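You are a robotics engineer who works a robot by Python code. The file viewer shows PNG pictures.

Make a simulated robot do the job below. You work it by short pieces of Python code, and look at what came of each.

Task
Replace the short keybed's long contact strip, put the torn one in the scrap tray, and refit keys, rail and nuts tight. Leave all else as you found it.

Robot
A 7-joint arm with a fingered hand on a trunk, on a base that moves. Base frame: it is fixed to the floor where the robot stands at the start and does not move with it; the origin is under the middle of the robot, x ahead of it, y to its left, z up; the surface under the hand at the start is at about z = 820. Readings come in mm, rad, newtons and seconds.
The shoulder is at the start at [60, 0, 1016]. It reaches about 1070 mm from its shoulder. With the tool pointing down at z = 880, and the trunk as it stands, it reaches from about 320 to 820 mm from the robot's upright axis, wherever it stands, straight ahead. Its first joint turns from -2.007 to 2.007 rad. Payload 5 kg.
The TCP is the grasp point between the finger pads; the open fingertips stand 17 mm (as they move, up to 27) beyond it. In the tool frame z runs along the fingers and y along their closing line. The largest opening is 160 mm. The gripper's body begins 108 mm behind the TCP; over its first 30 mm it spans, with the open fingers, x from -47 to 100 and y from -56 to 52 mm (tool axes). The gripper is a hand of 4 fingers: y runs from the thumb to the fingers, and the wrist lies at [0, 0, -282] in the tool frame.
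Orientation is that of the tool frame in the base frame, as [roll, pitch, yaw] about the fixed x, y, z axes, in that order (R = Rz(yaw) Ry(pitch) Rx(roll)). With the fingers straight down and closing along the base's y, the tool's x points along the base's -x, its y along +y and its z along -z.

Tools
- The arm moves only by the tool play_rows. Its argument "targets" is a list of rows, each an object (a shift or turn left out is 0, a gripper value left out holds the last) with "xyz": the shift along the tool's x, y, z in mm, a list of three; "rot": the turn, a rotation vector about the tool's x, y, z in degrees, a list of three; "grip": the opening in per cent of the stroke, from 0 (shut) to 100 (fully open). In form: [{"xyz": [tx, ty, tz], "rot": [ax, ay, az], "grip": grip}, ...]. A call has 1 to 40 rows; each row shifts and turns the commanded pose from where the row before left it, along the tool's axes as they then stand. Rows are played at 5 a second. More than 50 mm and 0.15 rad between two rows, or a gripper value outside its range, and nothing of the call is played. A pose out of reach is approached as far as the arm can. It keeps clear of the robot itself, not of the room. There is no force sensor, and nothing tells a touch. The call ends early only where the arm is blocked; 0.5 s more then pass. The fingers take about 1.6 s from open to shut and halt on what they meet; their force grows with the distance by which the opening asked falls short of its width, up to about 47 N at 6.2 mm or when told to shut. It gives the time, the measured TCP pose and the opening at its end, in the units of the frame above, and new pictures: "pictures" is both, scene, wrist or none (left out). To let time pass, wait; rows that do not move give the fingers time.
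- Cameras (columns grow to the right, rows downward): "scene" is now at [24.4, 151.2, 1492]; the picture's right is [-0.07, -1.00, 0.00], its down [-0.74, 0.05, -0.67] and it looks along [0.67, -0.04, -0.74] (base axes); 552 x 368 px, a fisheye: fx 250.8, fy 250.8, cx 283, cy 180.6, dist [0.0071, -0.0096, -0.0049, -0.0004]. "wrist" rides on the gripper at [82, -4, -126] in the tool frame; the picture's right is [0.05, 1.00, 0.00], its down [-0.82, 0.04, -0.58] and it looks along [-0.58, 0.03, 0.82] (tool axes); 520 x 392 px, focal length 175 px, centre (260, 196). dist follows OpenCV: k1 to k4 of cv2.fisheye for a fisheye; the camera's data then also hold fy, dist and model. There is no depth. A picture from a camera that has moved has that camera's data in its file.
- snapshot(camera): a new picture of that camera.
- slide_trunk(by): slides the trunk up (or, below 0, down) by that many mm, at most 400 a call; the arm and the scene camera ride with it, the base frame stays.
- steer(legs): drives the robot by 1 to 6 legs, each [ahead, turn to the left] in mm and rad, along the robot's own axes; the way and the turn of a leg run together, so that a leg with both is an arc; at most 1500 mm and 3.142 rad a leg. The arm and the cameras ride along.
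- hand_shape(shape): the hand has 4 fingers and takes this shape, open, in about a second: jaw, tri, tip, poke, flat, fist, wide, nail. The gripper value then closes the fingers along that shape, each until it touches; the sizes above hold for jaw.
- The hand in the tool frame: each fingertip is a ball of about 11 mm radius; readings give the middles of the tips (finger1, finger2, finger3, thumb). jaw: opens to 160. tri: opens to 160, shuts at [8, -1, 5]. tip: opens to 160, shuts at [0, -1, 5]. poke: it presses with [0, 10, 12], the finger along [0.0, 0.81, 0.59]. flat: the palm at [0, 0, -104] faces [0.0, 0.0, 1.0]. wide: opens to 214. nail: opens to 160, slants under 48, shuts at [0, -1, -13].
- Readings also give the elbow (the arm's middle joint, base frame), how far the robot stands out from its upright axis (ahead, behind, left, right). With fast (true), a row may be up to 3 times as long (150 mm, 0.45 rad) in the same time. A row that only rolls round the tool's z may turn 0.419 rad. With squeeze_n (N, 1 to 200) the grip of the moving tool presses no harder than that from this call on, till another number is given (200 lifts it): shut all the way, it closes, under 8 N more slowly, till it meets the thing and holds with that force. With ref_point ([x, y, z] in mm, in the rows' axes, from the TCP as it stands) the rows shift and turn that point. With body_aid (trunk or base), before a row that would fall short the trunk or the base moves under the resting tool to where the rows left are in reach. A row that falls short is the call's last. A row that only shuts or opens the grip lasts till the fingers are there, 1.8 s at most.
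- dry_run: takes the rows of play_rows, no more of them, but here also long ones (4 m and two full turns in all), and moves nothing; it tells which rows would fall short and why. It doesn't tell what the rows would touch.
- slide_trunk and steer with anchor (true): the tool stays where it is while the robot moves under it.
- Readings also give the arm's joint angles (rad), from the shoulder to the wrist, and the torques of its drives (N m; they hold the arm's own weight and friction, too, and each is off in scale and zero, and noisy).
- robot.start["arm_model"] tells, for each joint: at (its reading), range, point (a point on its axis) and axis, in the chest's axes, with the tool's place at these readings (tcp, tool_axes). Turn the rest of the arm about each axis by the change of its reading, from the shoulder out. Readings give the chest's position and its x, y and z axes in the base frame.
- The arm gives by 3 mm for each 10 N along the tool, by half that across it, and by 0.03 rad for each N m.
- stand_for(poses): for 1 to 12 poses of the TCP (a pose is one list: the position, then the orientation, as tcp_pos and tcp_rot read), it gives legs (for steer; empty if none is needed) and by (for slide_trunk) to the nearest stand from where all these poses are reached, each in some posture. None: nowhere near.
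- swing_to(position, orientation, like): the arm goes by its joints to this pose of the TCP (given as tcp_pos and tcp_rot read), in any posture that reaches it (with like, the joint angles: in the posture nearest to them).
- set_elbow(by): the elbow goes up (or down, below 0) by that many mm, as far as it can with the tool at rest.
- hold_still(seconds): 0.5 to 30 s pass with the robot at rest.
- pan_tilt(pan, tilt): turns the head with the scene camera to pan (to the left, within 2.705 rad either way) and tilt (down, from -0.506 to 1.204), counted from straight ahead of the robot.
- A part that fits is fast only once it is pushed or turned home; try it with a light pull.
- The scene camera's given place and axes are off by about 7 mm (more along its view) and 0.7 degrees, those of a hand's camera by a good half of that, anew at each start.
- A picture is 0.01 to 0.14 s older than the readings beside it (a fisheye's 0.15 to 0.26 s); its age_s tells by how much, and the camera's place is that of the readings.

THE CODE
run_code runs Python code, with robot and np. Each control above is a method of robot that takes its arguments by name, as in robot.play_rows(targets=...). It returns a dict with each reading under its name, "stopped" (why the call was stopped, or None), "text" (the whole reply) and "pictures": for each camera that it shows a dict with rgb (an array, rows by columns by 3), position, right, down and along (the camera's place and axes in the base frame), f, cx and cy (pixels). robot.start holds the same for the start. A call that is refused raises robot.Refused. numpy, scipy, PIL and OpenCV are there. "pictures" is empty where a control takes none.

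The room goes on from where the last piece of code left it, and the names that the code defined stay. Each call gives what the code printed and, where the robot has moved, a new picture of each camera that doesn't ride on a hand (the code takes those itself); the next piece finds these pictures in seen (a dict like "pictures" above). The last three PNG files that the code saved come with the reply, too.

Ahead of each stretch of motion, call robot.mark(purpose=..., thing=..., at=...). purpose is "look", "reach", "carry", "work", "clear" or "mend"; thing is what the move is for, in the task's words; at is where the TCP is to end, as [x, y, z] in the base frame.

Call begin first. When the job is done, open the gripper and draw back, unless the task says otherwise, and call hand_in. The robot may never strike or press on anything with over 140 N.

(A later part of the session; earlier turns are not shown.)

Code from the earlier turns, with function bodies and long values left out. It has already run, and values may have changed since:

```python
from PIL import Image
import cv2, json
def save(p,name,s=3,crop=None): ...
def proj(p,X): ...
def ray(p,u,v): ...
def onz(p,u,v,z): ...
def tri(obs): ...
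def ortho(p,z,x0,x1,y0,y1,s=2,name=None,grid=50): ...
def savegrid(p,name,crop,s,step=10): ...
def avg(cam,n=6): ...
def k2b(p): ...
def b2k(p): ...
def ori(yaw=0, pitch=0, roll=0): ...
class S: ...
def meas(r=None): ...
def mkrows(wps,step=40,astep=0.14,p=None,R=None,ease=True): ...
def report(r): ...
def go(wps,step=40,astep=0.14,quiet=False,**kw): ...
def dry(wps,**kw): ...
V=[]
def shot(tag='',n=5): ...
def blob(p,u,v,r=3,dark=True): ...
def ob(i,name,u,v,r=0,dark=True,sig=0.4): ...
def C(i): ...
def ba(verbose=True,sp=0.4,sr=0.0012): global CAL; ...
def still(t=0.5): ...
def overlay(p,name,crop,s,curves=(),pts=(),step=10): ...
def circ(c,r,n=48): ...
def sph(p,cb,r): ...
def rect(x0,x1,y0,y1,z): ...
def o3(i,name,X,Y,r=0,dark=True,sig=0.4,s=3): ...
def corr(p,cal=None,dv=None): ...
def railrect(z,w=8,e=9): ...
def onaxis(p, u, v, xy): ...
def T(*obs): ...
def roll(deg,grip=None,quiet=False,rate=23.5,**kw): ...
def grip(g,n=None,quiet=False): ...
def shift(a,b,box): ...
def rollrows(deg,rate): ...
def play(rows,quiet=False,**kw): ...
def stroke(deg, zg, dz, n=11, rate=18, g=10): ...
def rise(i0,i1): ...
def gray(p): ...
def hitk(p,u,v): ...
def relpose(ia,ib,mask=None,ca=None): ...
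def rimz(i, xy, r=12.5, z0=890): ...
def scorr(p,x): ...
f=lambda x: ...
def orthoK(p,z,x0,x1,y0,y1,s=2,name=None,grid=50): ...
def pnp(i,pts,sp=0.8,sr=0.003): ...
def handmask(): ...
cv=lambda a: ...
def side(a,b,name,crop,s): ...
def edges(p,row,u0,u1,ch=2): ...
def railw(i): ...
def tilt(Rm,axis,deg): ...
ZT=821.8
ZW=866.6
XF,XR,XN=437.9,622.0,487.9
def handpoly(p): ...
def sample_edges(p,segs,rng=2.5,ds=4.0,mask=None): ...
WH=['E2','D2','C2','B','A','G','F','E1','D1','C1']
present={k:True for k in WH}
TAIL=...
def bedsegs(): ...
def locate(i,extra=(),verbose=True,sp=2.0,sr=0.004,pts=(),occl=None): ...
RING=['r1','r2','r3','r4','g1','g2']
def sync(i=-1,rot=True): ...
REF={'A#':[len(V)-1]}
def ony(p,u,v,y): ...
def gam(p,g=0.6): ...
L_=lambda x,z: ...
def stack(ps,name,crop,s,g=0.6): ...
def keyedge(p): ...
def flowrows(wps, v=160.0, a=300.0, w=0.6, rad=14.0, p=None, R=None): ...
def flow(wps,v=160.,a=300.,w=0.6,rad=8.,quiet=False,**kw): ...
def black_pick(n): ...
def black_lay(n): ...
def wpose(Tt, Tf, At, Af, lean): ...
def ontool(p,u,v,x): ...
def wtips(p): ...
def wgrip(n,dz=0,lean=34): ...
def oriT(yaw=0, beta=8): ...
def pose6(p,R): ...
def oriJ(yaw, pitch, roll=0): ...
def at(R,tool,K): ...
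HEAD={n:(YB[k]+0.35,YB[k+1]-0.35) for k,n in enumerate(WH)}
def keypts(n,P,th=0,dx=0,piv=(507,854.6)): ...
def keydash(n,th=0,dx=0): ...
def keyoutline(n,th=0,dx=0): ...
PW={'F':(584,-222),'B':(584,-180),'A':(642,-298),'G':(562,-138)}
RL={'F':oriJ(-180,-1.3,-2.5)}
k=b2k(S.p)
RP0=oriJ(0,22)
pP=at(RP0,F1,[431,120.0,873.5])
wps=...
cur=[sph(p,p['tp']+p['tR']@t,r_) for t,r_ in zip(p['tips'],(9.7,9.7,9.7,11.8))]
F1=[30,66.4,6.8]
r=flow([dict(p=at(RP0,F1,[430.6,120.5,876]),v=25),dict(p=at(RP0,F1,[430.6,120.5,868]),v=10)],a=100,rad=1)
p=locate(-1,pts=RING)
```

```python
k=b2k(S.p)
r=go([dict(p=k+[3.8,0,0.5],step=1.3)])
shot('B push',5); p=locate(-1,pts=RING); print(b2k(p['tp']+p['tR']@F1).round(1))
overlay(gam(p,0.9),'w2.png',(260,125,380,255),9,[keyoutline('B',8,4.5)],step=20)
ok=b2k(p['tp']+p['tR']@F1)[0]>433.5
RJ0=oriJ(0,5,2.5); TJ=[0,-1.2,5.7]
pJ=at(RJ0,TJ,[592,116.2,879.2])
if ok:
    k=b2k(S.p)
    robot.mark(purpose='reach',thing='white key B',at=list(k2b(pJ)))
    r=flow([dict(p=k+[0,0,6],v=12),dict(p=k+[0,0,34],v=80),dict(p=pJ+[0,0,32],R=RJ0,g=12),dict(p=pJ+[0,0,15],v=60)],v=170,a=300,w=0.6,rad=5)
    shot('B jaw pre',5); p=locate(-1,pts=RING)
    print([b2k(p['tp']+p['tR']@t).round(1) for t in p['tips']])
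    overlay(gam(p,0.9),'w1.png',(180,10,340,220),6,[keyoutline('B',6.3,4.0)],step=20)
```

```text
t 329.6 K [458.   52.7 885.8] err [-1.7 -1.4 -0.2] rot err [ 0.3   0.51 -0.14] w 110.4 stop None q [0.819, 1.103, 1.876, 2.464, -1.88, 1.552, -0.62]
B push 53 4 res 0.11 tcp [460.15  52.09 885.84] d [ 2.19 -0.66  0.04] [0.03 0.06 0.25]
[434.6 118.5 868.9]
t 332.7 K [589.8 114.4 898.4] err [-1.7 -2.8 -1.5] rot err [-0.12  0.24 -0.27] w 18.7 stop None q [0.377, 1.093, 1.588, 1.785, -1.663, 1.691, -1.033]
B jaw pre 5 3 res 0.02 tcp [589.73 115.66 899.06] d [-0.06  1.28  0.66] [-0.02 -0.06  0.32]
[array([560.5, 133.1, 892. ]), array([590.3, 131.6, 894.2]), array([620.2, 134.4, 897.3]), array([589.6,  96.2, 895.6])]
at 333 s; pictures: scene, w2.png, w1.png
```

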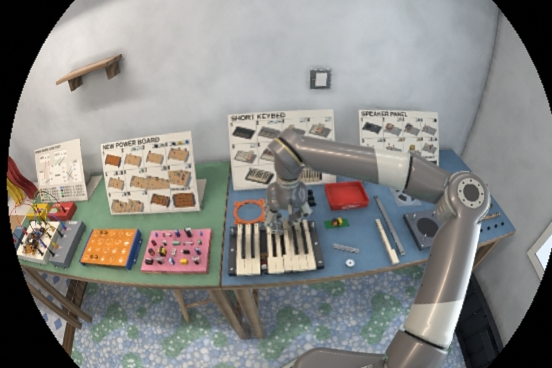

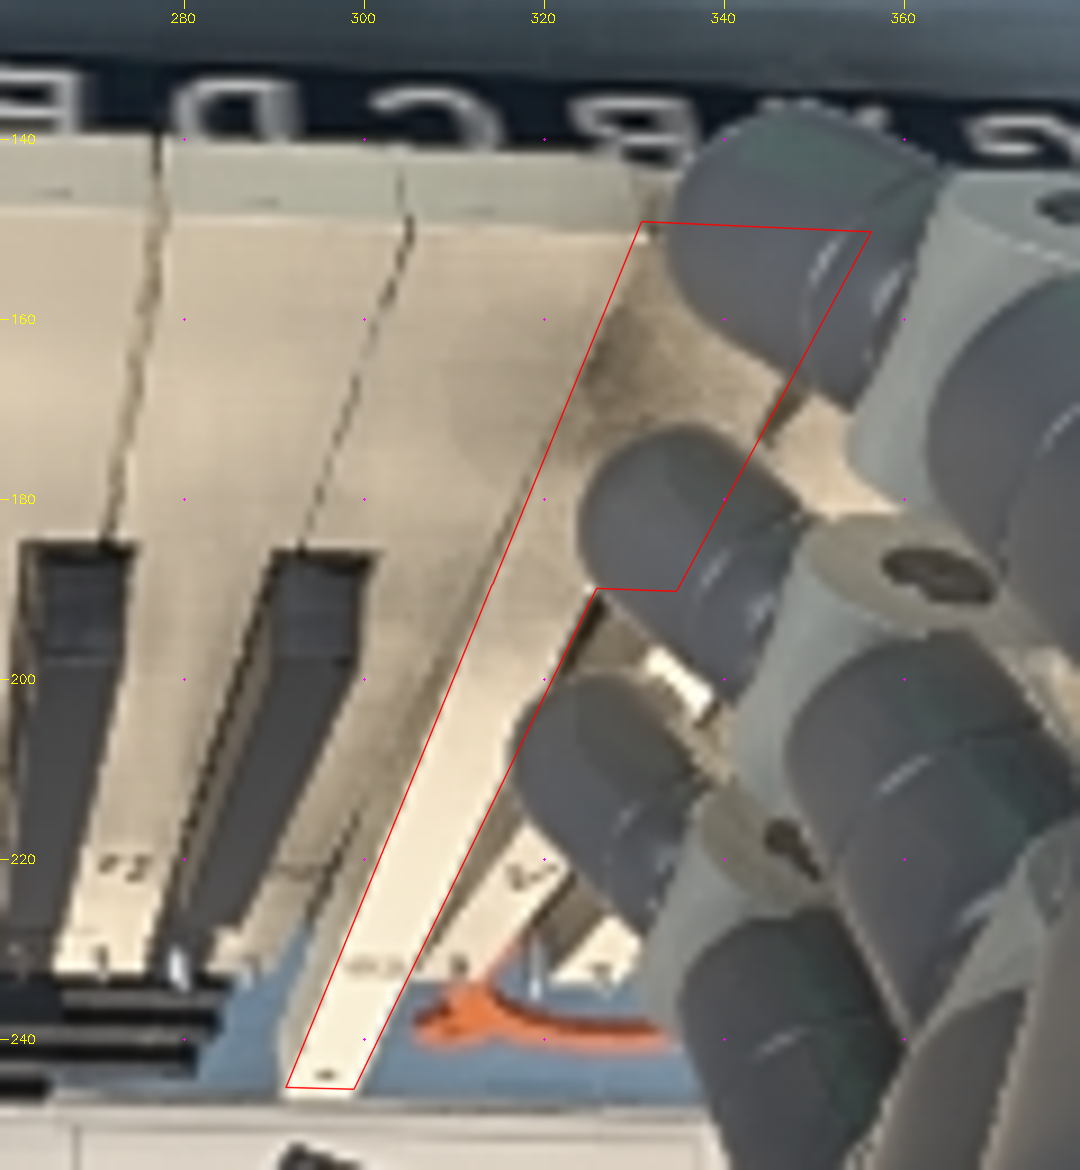

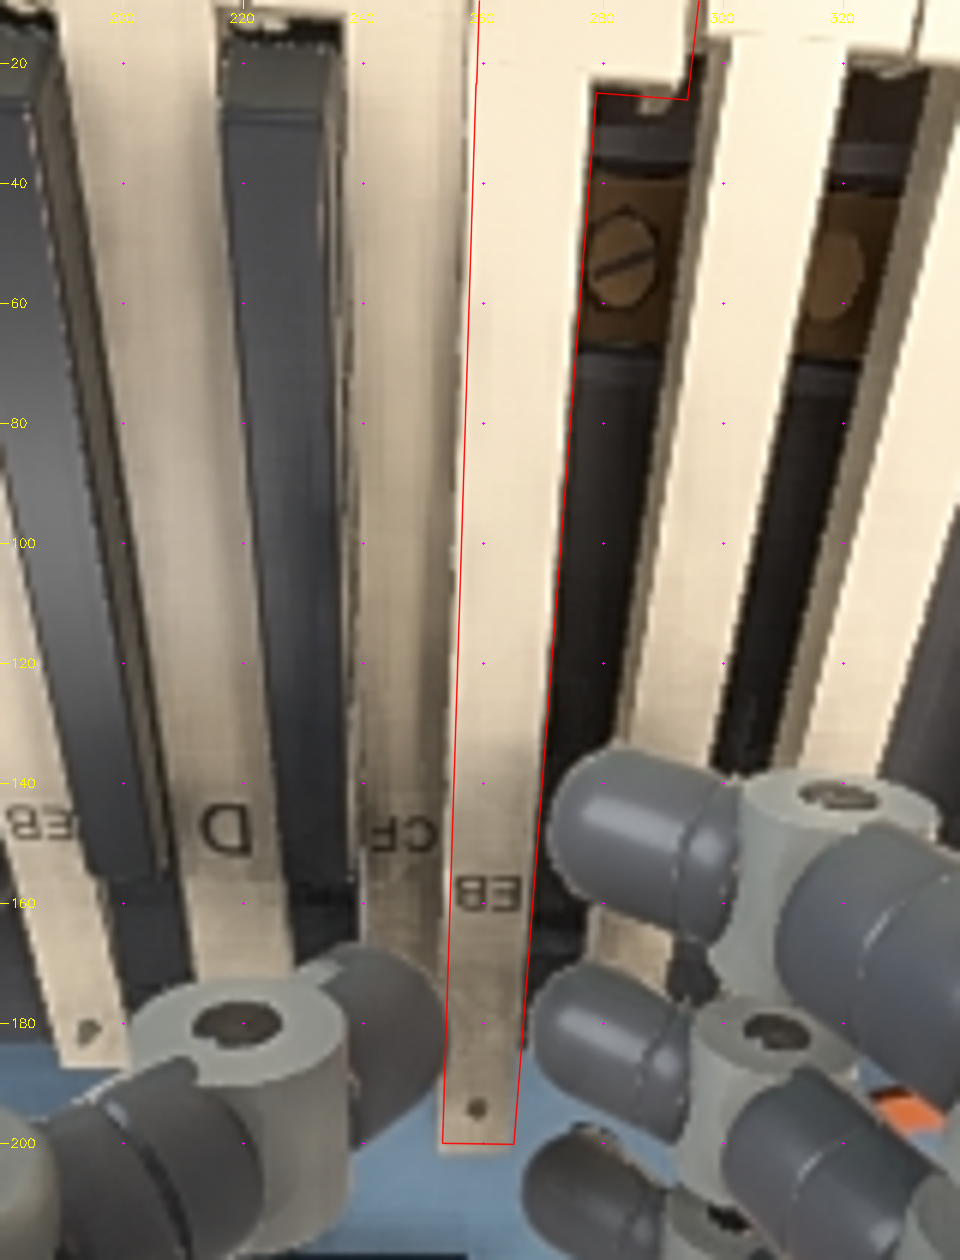

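```python
def tailsegs(i=-1):
    cy=b2k(C(i)['position'])[1]; s=[]
    for k,n in enumerate(WH):
        if not present[n]: continue
        t,h=TAIL[n],HEAD[n]
        if t[1]>cy+4 and h[1]-t[1]>2: s.append(([XN+4,t[1],ZW],[XR-3,t[1],ZW],[0,-1,0]))
        if t[0]<cy-4 and t[0]-h[0]>2: s.append(([XN+4,t[0],ZW],[XR-3,t[0],ZW],[0,1,0]))
        if h[1]-t[1]>3: s.append(([XN,t[1]+1,ZW],[XN,h[1]-1,ZW],[-1,0,0]))
        if t[0]-h[0]>3: s.append(([XN,h[0]+1,ZW],[XN,t[0]-1,ZW],[-1,0,0]))
    return s
def loc(i=-1,**kw): return locate(i,extra=tailsegs(i),pts=RING,**kw)
p=loc()
overlay(gam(p,0.9),'w1.png',(100,0,420,220),5,[keyoutline('B',6.3,4.0)]+[keyoutline(n) for n in ('A','G','C2','D2','E2')],step=20)
```

```text
B jaw pre 119 3 res 0.18 tcp [590.42 115.14 899.53] d [0.63 0.76 1.13] [0.16 0.   0.25]
at 333 s; pictures: w1.png
```

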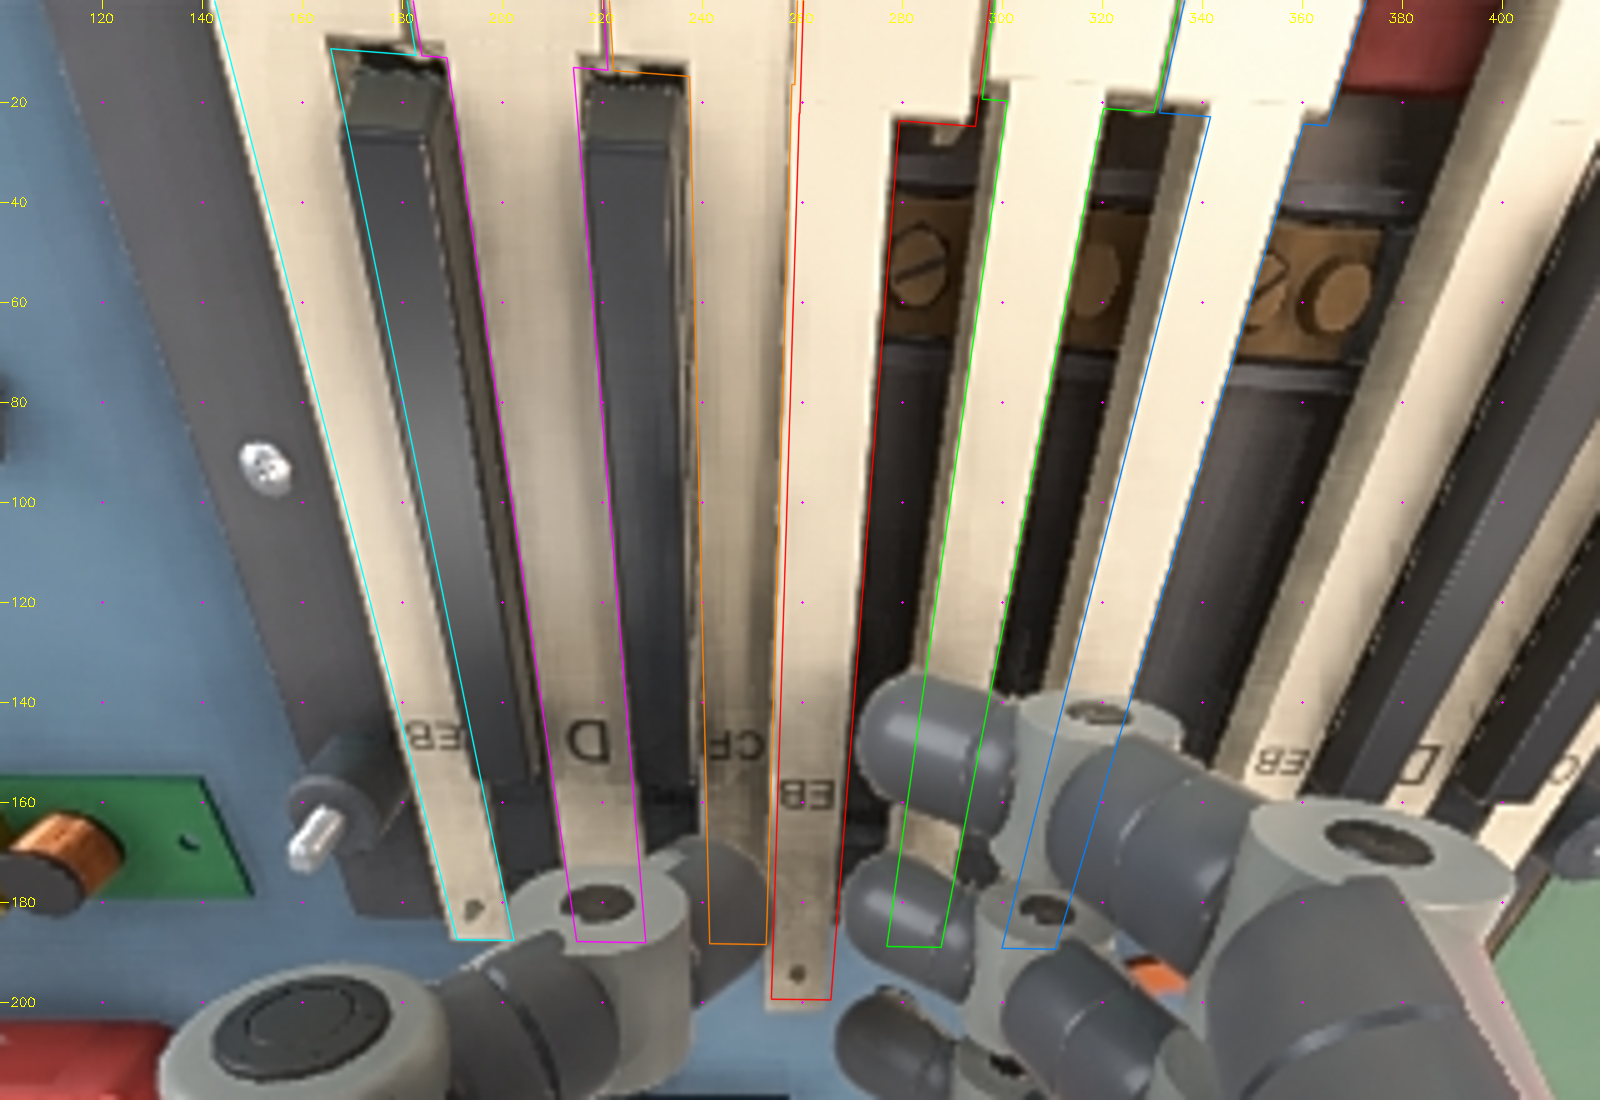

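```python
def jaw_take(n,pJ,R):
    sync(-1,rot=True)
    r=flow([dict(p=pJ,R=R)],v=25,a=100)
    shot(n+' jaw open',5); p=loc(); REF[n]=[len(V)-1]; e=b2k(p['tp'])-pJ; print('off',e.round(2))
    rows=[]
    if abs(e[1])>1.2 or abs(e[2])>0.9:
        sync(-1,rot=False); rows,_,_=mkrows([dict(p=pJ+e*[1,0.3,0.3])])
    r=play(rows+[{'grip':0}]+[{}]*3,squeeze_n=15); print(r['fingertips'])
    shot(n+' jaw grip',5); p=loc(); REF[n].append(len(V)-1)
    k=b2k(S.p)
    robot.mark(purpose='work',thing='white key '+n,at=list(k2b(k+[0,0,24])))
    r=go([dict(p=k+[0,0,8],step=2.0)])
    shot(n+' jaw up8',5); p=loc()
    ims=[np.array(Image.fromarray(gam(q,0.9)['rgb']).crop((225,0,315,220)).resize((90*6,220*6),Image.BICUBIC)) for q in V[-3:]]
    Image.fromarray(np.hstack(ims)).save('w1.png')
pJ=at(RJ0,TJ,[592.5,115.8,879.3])
jaw_take('B',pJ,RJ0)
```

```text
t 333.9 K [591.2 116.5 885. ] err [-0.8 -0.2 -0. ] rot err [-0.12  0.24 -0.15] w 19.6 stop None q [0.372, 1.107, 1.571, 1.799, -1.672, 1.667, -1.012]
B jaw open 123 3 res 0.26 tcp [591.68 116.34 885.73] d [ 0.47 -0.18  0.73] [0.15 0.26 0.09]
off [-0.32 -0.41  0.71]
t 335.4 K [591.  116.5 884.3] err [-1.  -0.3 -0.7] rot err [-0.12  0.24 -0.27] w 10.6 stop None q [0.372, 1.108, 1.569, 1.799, -1.674, 1.665, -1.011]
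[[30.2, 14.2, 5.6], [-0.4, 14.0, 5.7], [-30.1, 12.8, 6.2], [-0.1, -17.2, 2.7]]
B jaw grip 122 3 res 0.2 tcp [591.66 116.13 884.95] d [ 0.67 -0.37  0.65] [0.18 0.04 0.11]
t 336.5 K [591.9 116.6 892.1] err [-0.1 -0.2 -0.9] rot err [-0.   0.3 -0.2] w 10.6 stop None q [0.372, 1.11, 1.583, 1.791, -1.681, 1.688, -1.023]
B jaw up8 126 3 res 0.23 tcp [592.76 116.   892.1 ] d [ 0.89 -0.6  -0.  ] [ 0.2  -0.12  0.  ]
at 336 s; pictures: scene, w1.png
```

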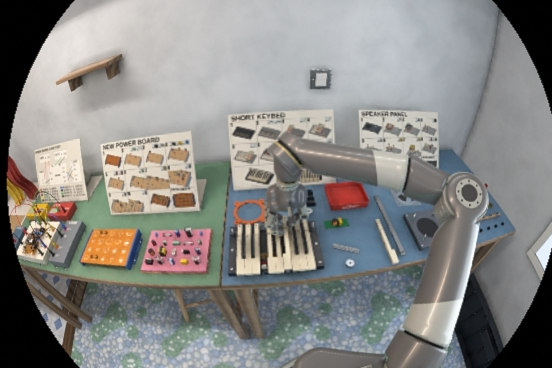

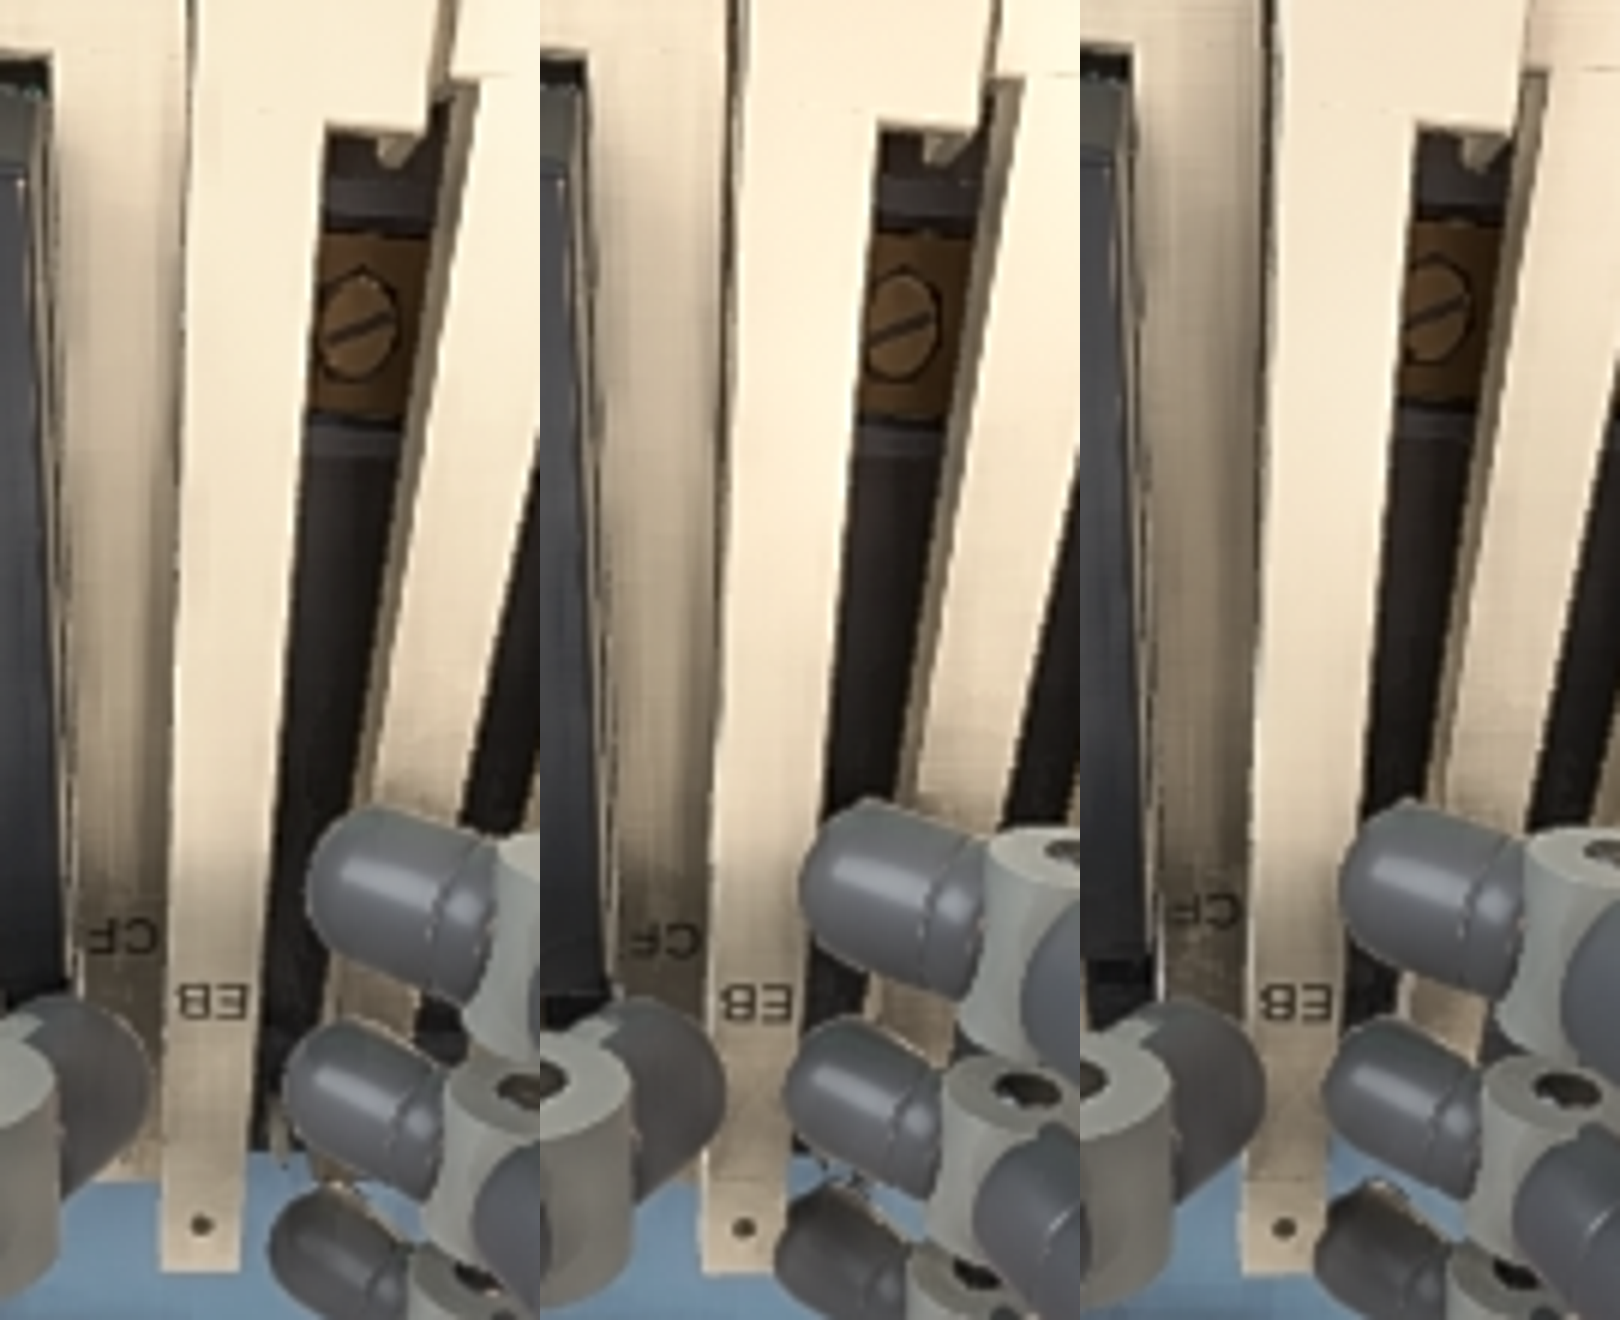

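```python
def jaw_lay(n,R,z=837.8,via=None):
    k=b2k(S.p); RL[n]=R
    robot.mark(purpose='carry',thing='white key '+n,at=list(k2b([*PW[n],838.5])))
    r=flow([dict(p=k+[0,0,14],v=25),dict(p=k+[0,0,36],v=80),dict(p=[*PW[n],905],R=R),dict(p=[*PW[n],847],v=70),dict(p=[*PW[n],z],v=14)],v=200,a=220,w=0.5,rad=6)
    shot(n+' down',3)
    robot.mark(purpose='clear',thing='white key '+n,at=list(k2b([*PW[n],880])))
    grip(12); shot(n+' rel',5); REF[n].append(len(V)-1)
    side(gam(V[-2],0.9),gam(V[-1],0.9),'w2.png',(180,0,340,220),5)
PW['B']=(584,-178)
jaw_lay('B',oriJ(0,-1.3,2.5))
pP=at(RP0,F1,[430,143.2,873.5])
robot.mark(purpose='reach',thing='white key A',at=list(k2b(pP)))
r=flow([dict(p=[*PW['B'],885],v=110),dict(p=[530,-60,925],R=oriJ(0,10),g=70),dict(p=pP+[-1,0,36],R=RP0),dict(p=pP+[-1,0,9],v=70)],v=220,a=350,w=0.72)
shot('A press pre',5); p=locate(-1,pts=RING); print(b2k(p['tp']+p['tR']@F1).round(1),r['fingertips'])
cur=[sph(p,p['tp']+p['tR']@t,r_) for t,r_ in zip(p['tips'],(9.7,9.7,9.7,11.8))]
overlay(gam(p,0.8),'w1.png',(160,100,460,300),5,cur+[keyoutline('A')],step=20)
```

```text
t 342.2 K [ 583.  -179.6  839.2] err [-1.  -1.6  1.4] rot err [-0.29  0.08 -0.42] w 9.7 stop None q [0.84, 1.164, 1.47, 1.719, -1.656, 1.709, -1.613]
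t 343.5 K [ 582.  -177.2  839.1] err [-2.   0.8  1.3] rot err [-0.17  0.08 -0.31] w 20.0 stop None q [0.84, 1.166, 1.47, 1.719, -1.655, 1.707, -1.611]
   tips [0.4, 17.8, 5.2] [0.2, -20.8, 2.7] tq [-0.19, -24.24, 7.45, -2.08, -0.52, -0.07, 0.23]
t 346.9 K [452.7  77.3 898.9] err [-1.6  0.5 -1.1] rot err [-0.03  0.34  0.13] w 109.9 stop None q [0.761, 1.03, 1.897, 2.445, -1.817, 1.532, -0.565]
A press pre 49 4 res 0.15 tcp [454.08  78.04 899.92] d [1.42 0.69 1.02] [-0.15  0.28 -0.01]
[428.5 144.3 882.4] [[30.3, 66.9, 7.0], [-0.1, 65.5, 6.9], [-29.7, 64.9, 6.0], [-0.3, -68.4, 3.9]]
at 347 s; pictures: scene, w2.png, w1.png
```

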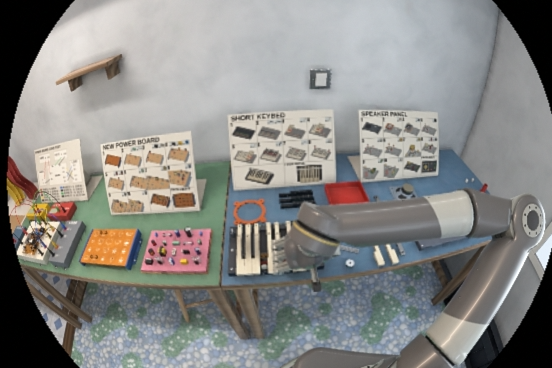

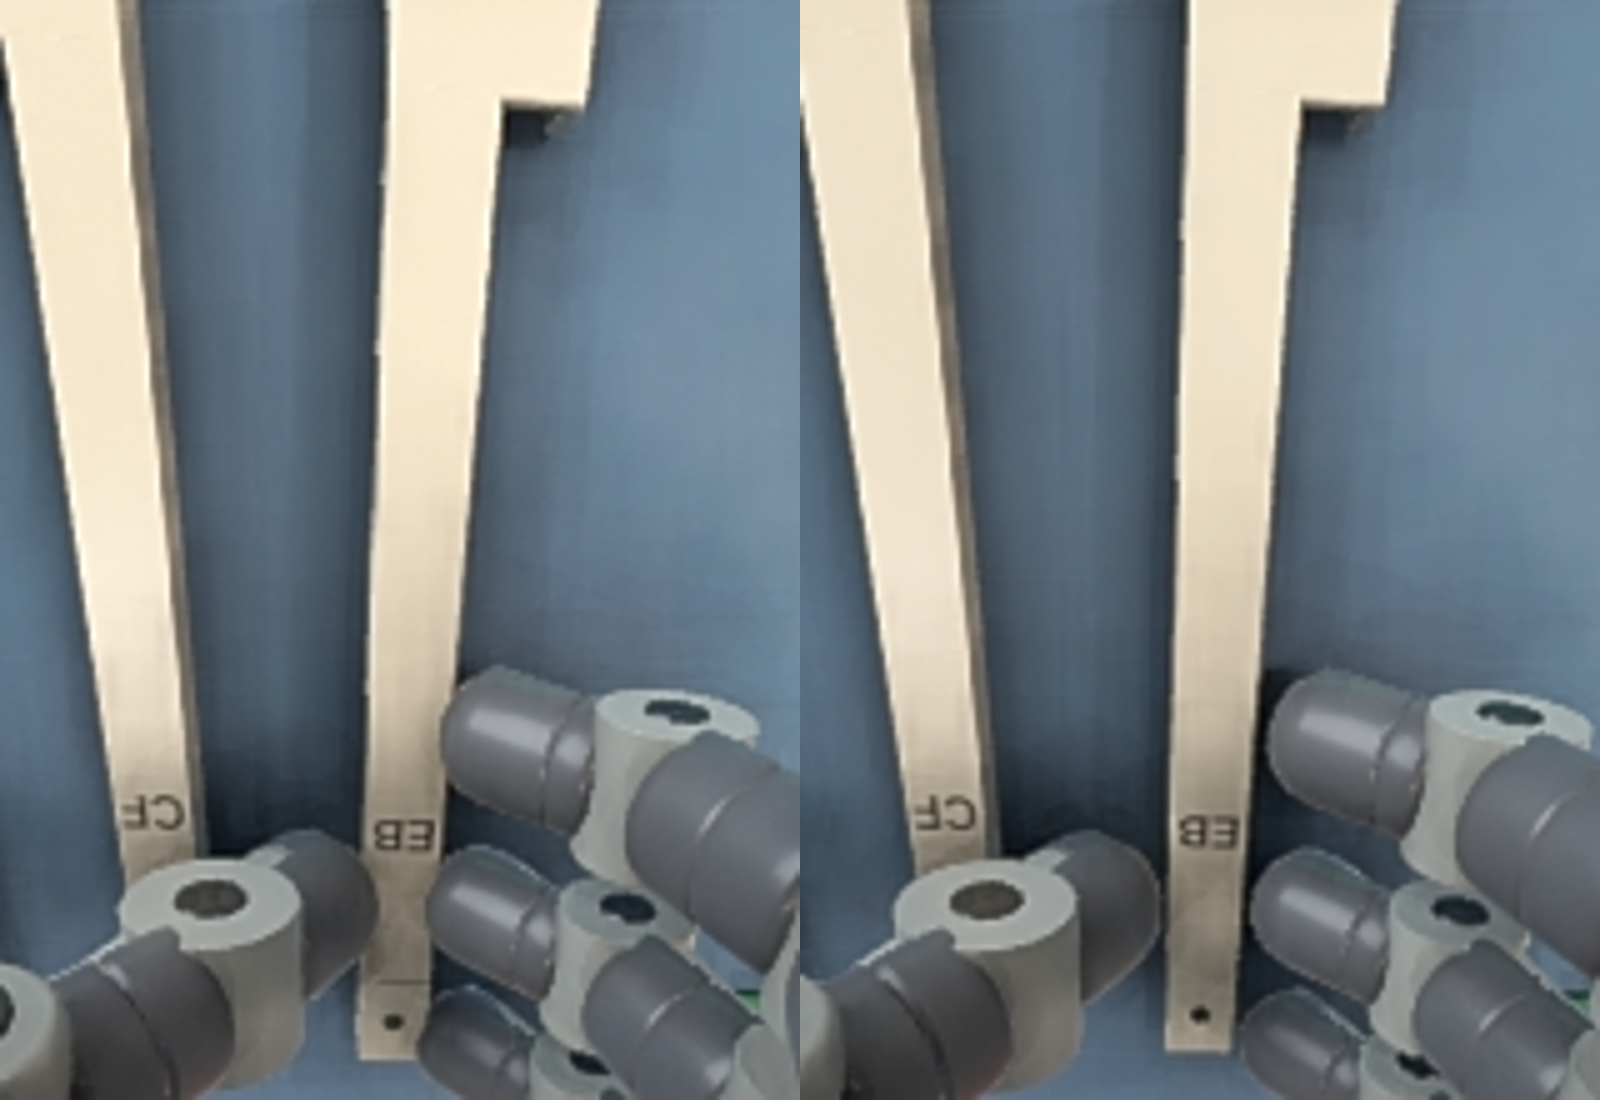

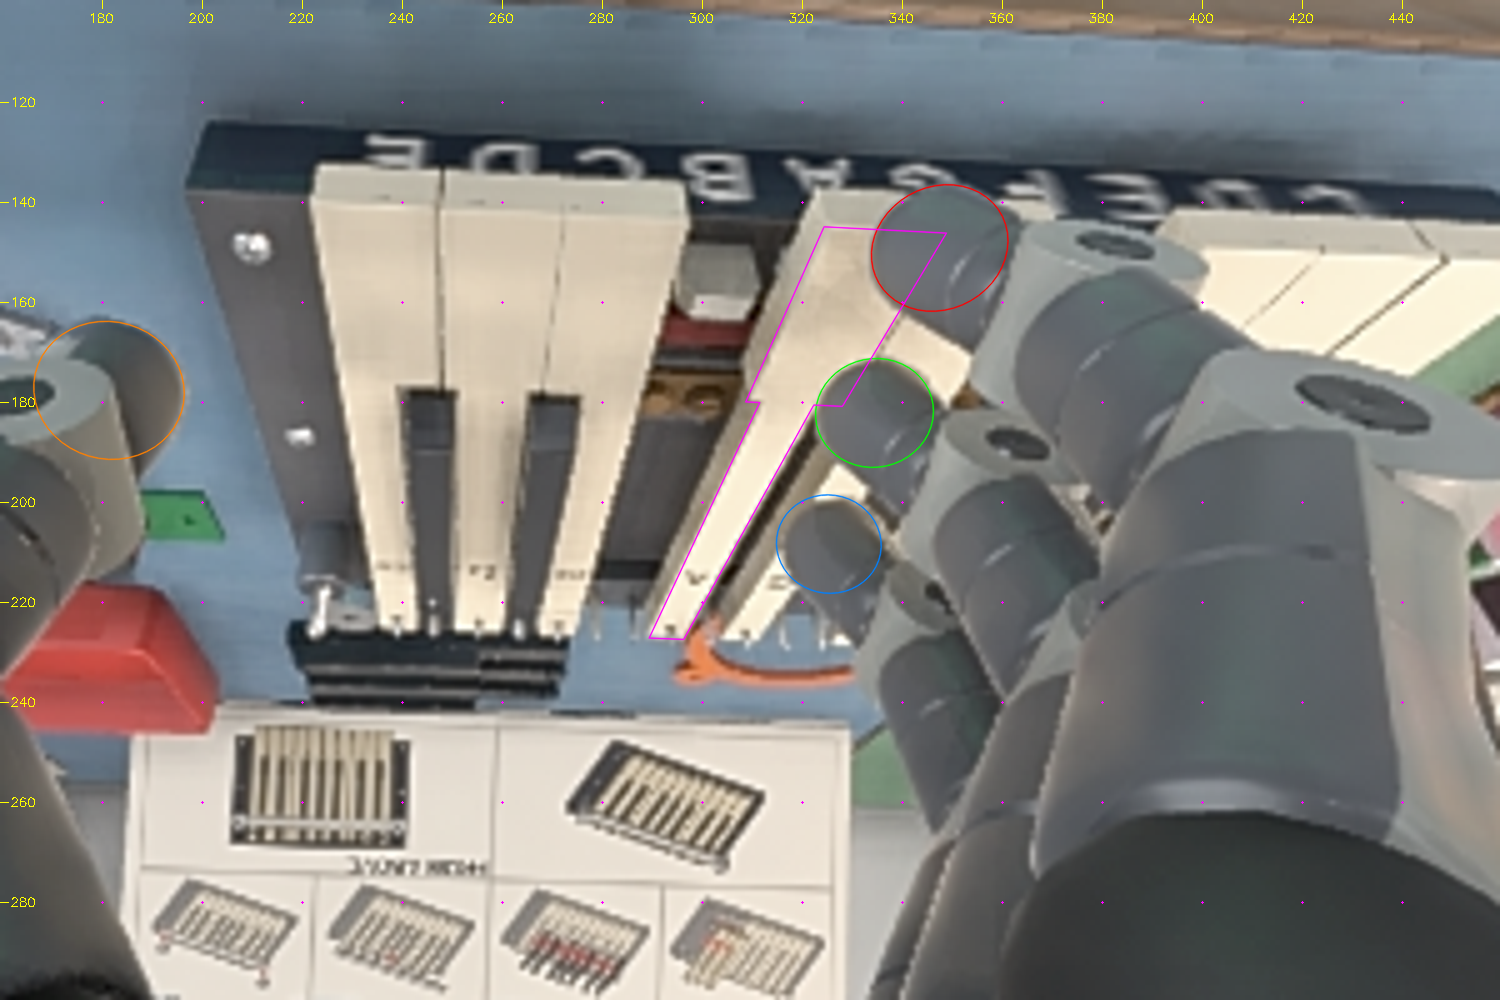

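```python
robot.mark(purpose='work',thing='white key A',at=list(k2b(at(RP0,F1,[434.3,143.5,868.5]))))
sync(-1,rot=False)
r=flow([dict(p=at(RP0,F1,[430.4,143.5,876]),v=25),dict(p=at(RP0,F1,[430.4,143.5,868]),v=10)],a=100,rad=1)
present['A']=False
shot('A press1',5); p=locate(-1,pts=RING); print(b2k(p['tp']+p['tR']@F1).round(1))
overlay(gam(p,0.9),'w1.png',(260,125,380,255),9,[keyoutline('A',9,1.0),keyoutline('A',6.3,0)],step=20)
```

```text
t 348.6 K [455.9  76.4 886.1] err [ 0.2 -0.7  0.6] rot err [0.03 0.46 0.21] w 109.9 stop None q [0.75, 1.037, 1.855, 2.454, -1.843, 1.506, -0.543]
A press1 45 4 res 0.12 tcp [456.55  77.17 886.7 ] d [0.63 0.8  0.6 ] [-0.2   0.26 -0.13]
[431.  143.5 869.3]
at 349 s; pictures: scene, w1.png
```

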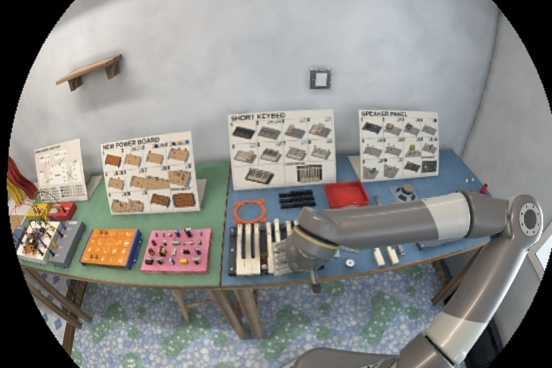

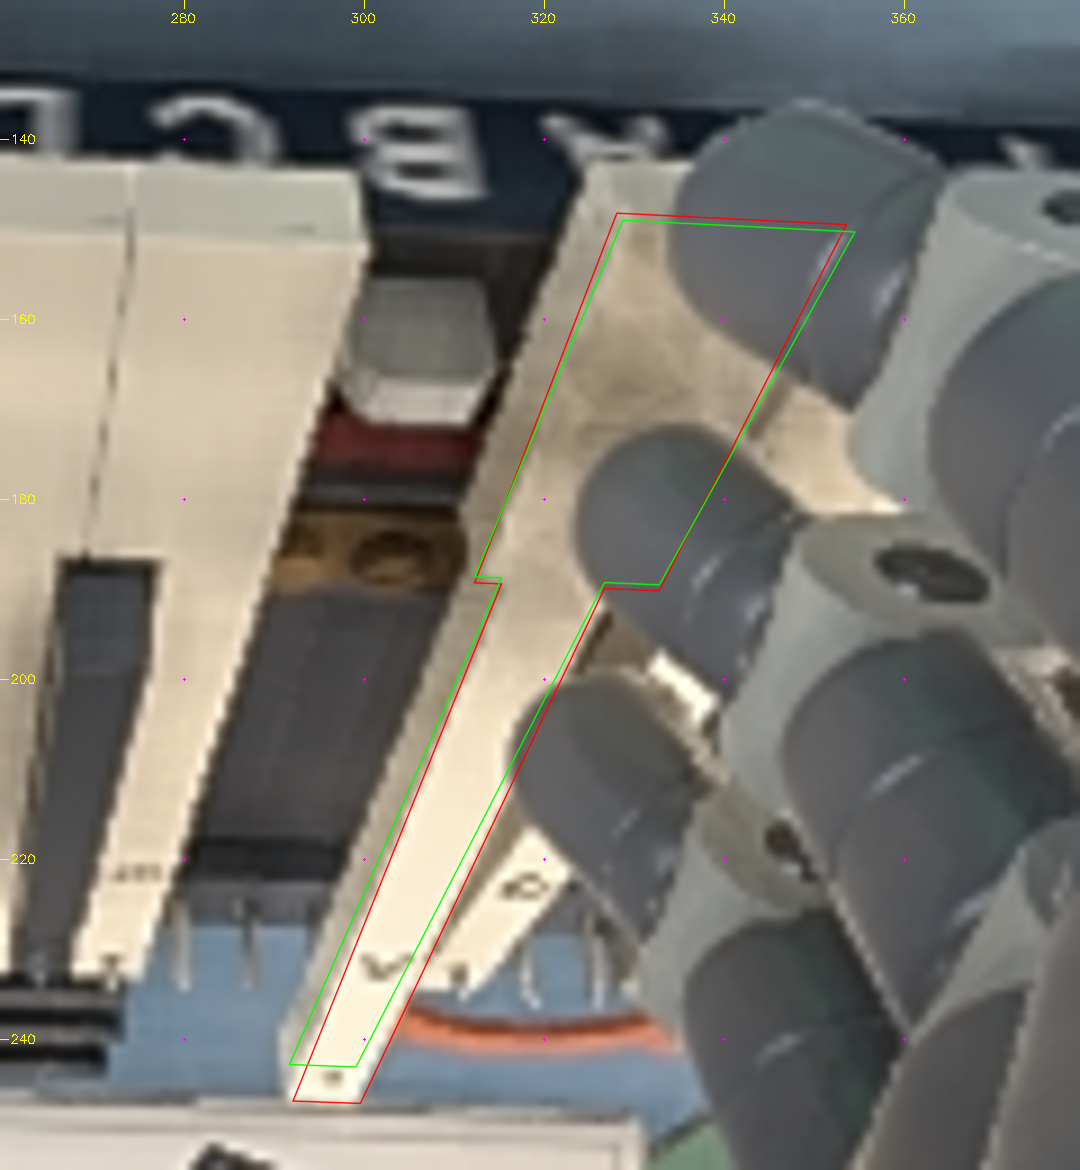

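```python
k=b2k(S.p)
r=go([dict(p=k+[3.6,0,0.5],step=1.3)])
shot('A push',5); p=locate(-1,pts=RING); e=b2k(p['tp']+p['tR']@F1); print(e.round(1))
pJ=at(RJ0,TJ,[592,142.2,879.2])
if 433.5<e[0]<436:
    k=b2k(S.p)
    robot.mark(purpose='reach',thing='white key A',at=list(k2b(pJ)))
    r=flow([dict(p=k+[0,0,6],v=12),dict(p=k+[0,0,34],v=80),dict(p=pJ+[0,0,32],R=RJ0,g=12),dict(p=pJ+[0,0,15],v=60)],v=170,a=300,w=0.6,rad=5)
    shot('A jaw pre',5); p=loc()
    print([b2k(p['tp']+p['tR']@t).round(1) for t in p['tips']])
    overlay(gam(p,0.9),'w1.png',(140,0,380,220),6,[keyoutline('A',6.3,4.0),keyoutline('G'),keyoutline('C2')],step=20)
```

```text
t 349.5 K [458.2  76.5 886.4] err [-1.1 -0.6  0.4] rot err [0.03 0.46 0.21] w 109.9 stop None q [0.747, 1.044, 1.855, 2.445, -1.85, 1.517, -0.555]
A push 45 4 res 0.1 tcp [459.78  76.83 887.47] d [1.59 0.33 1.07] [-0.3   0.41 -0.17]
[434.2 143.1 870. ]
t 352.6 K [592.5 142.2 901.7] err [ 1.  -0.9  1.8] rot err [-0.17  0.19 -0.33] w 21.4 stop None q [0.312, 1.059, 1.553, 1.758, -1.627, 1.663, -0.997]
A jaw pre 112 3 res 0.2 tcp [592.86 141.18 901.05] d [ 0.38 -1.06 -0.65] [-0.14  0.12 -0.  ]
[array([562.6, 160.8, 893. ]), array([594. , 160.2, 896. ]), array([623.1, 159.8, 898.2]), array([593.1, 118.3, 896.2])]
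at 353 s; pictures: scene, w1.png
```

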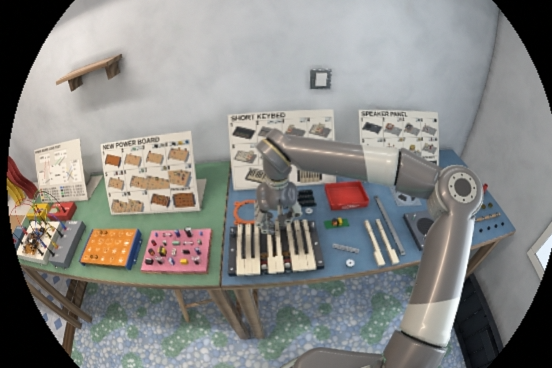

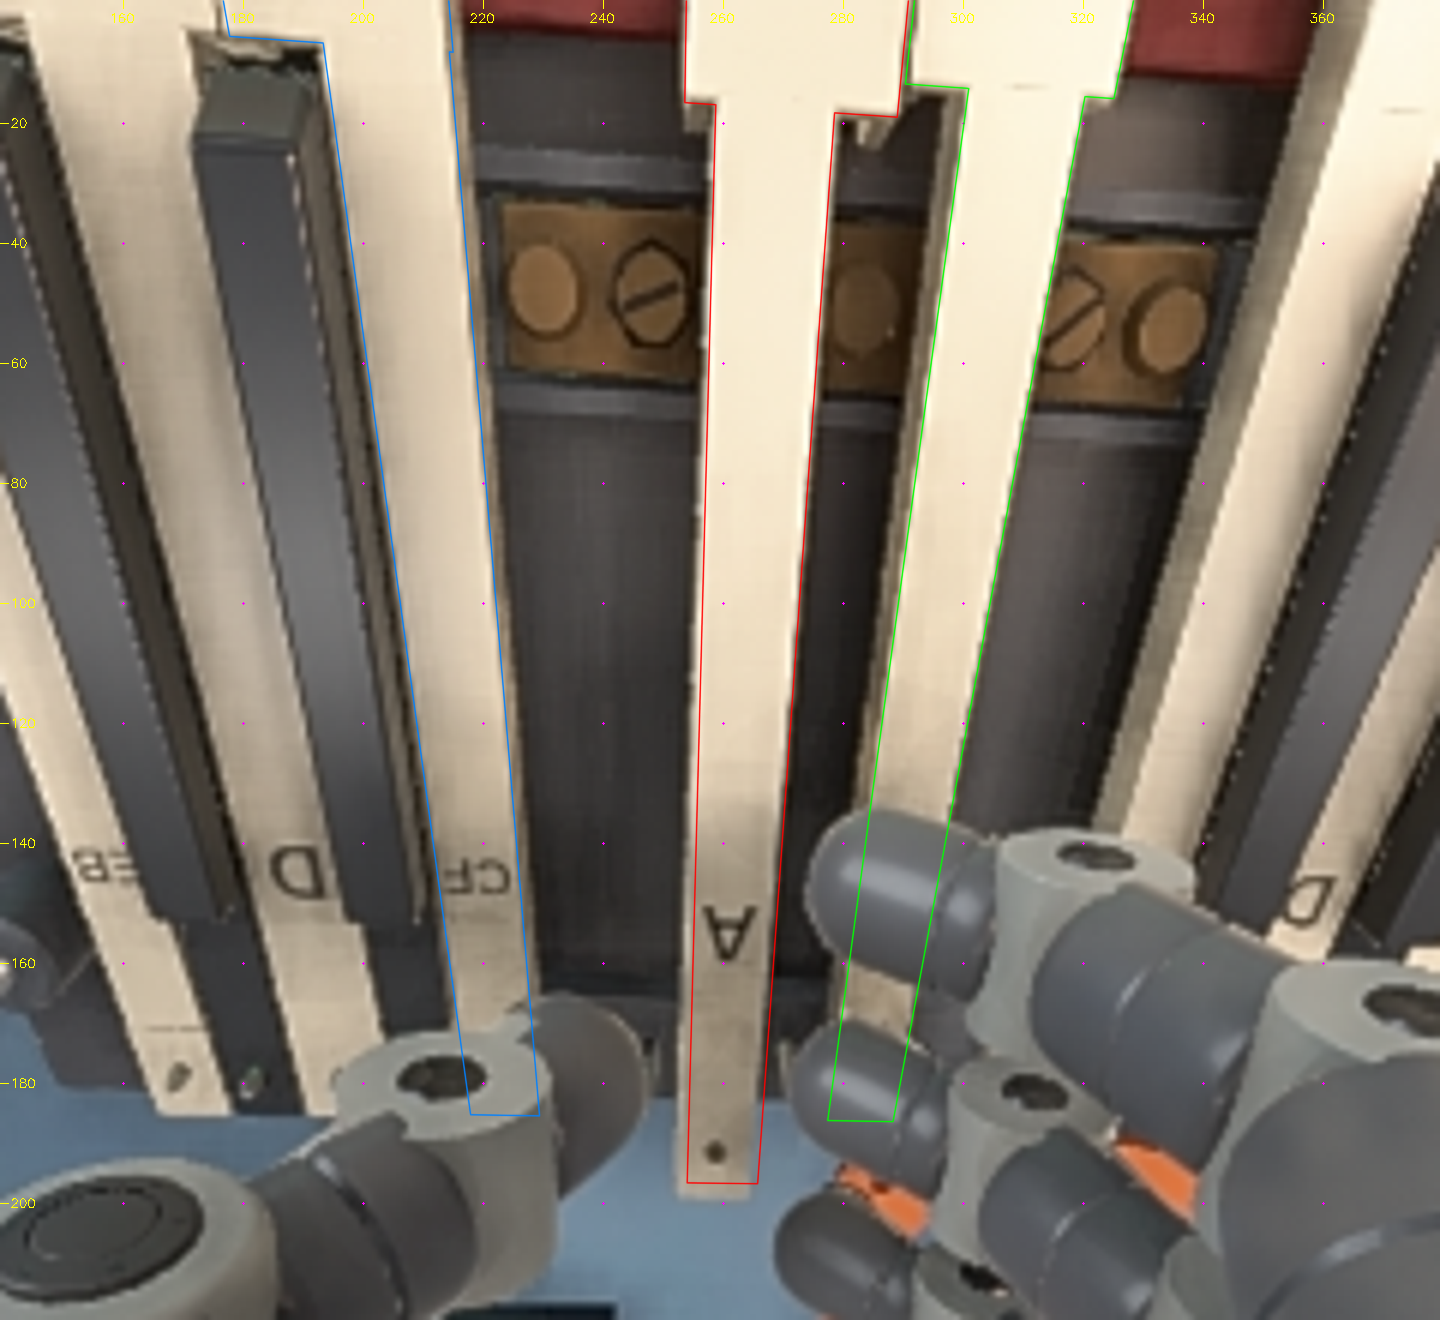

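```python
pJ=at(RJ0,TJ,[592.5,141.4,879.3])
jaw_take('A',pJ,RJ0)
# check the place beyond the rail in the earlier picture
p=C(REF['F'][2]); orthoK(gam(p,0.8),ZT,440,720,-400,-200,s=4,name='w2.png',grid=20)
pass
```

```text
t 354.0 K [590.  143.9 886. ] err [-2.   1.5  1. ] rot err [0.34 0.19 0.23] w 18.5 stop None q [0.312, 1.094, 1.55, 1.782, -1.653, 1.642, -0.974]
A jaw open 102 3 res 0.18 tcp [590.69 144.16 886.07] d [0.7  0.27 0.07] [-0.44  0.18  0.01]
off [-1.3   1.81  1.05]
t 355.6 K [590.2 142.  883.6] err [-0.5 -0.9 -1.7] rot err [0.28 0.07 0.17] w 9.3 stop None q [0.316, 1.094, 1.548, 1.785, -1.655, 1.639, -0.972]
[[30.2, 15.0, 5.6], [-0.1, 14.8, 5.8], [-30.3, 14.8, 6.8], [-0.5, -15.5, 3.6]]
A jaw grip 102 3 res 0.2 tcp [591.21 142.63 884.35] d [1.05 0.61 0.75] [-0.04 -0.05  0.21]
t 356.8 K [591.3 141.4 891.9] err [ 0.6 -1.5 -1.4] rot err [ 0.28 -0.04  0.17] w 9.3 stop None q [0.319, 1.084, 1.553, 1.775, -1.644, 1.648, -0.986]
A jaw up8 107 3 res 0.21 tcp [591.91 141.32 891.75] d [ 0.59 -0.06 -0.15] [-0.12  0.08  0.06]
at 357 s; pictures: scene, w1.png, w2.png
```

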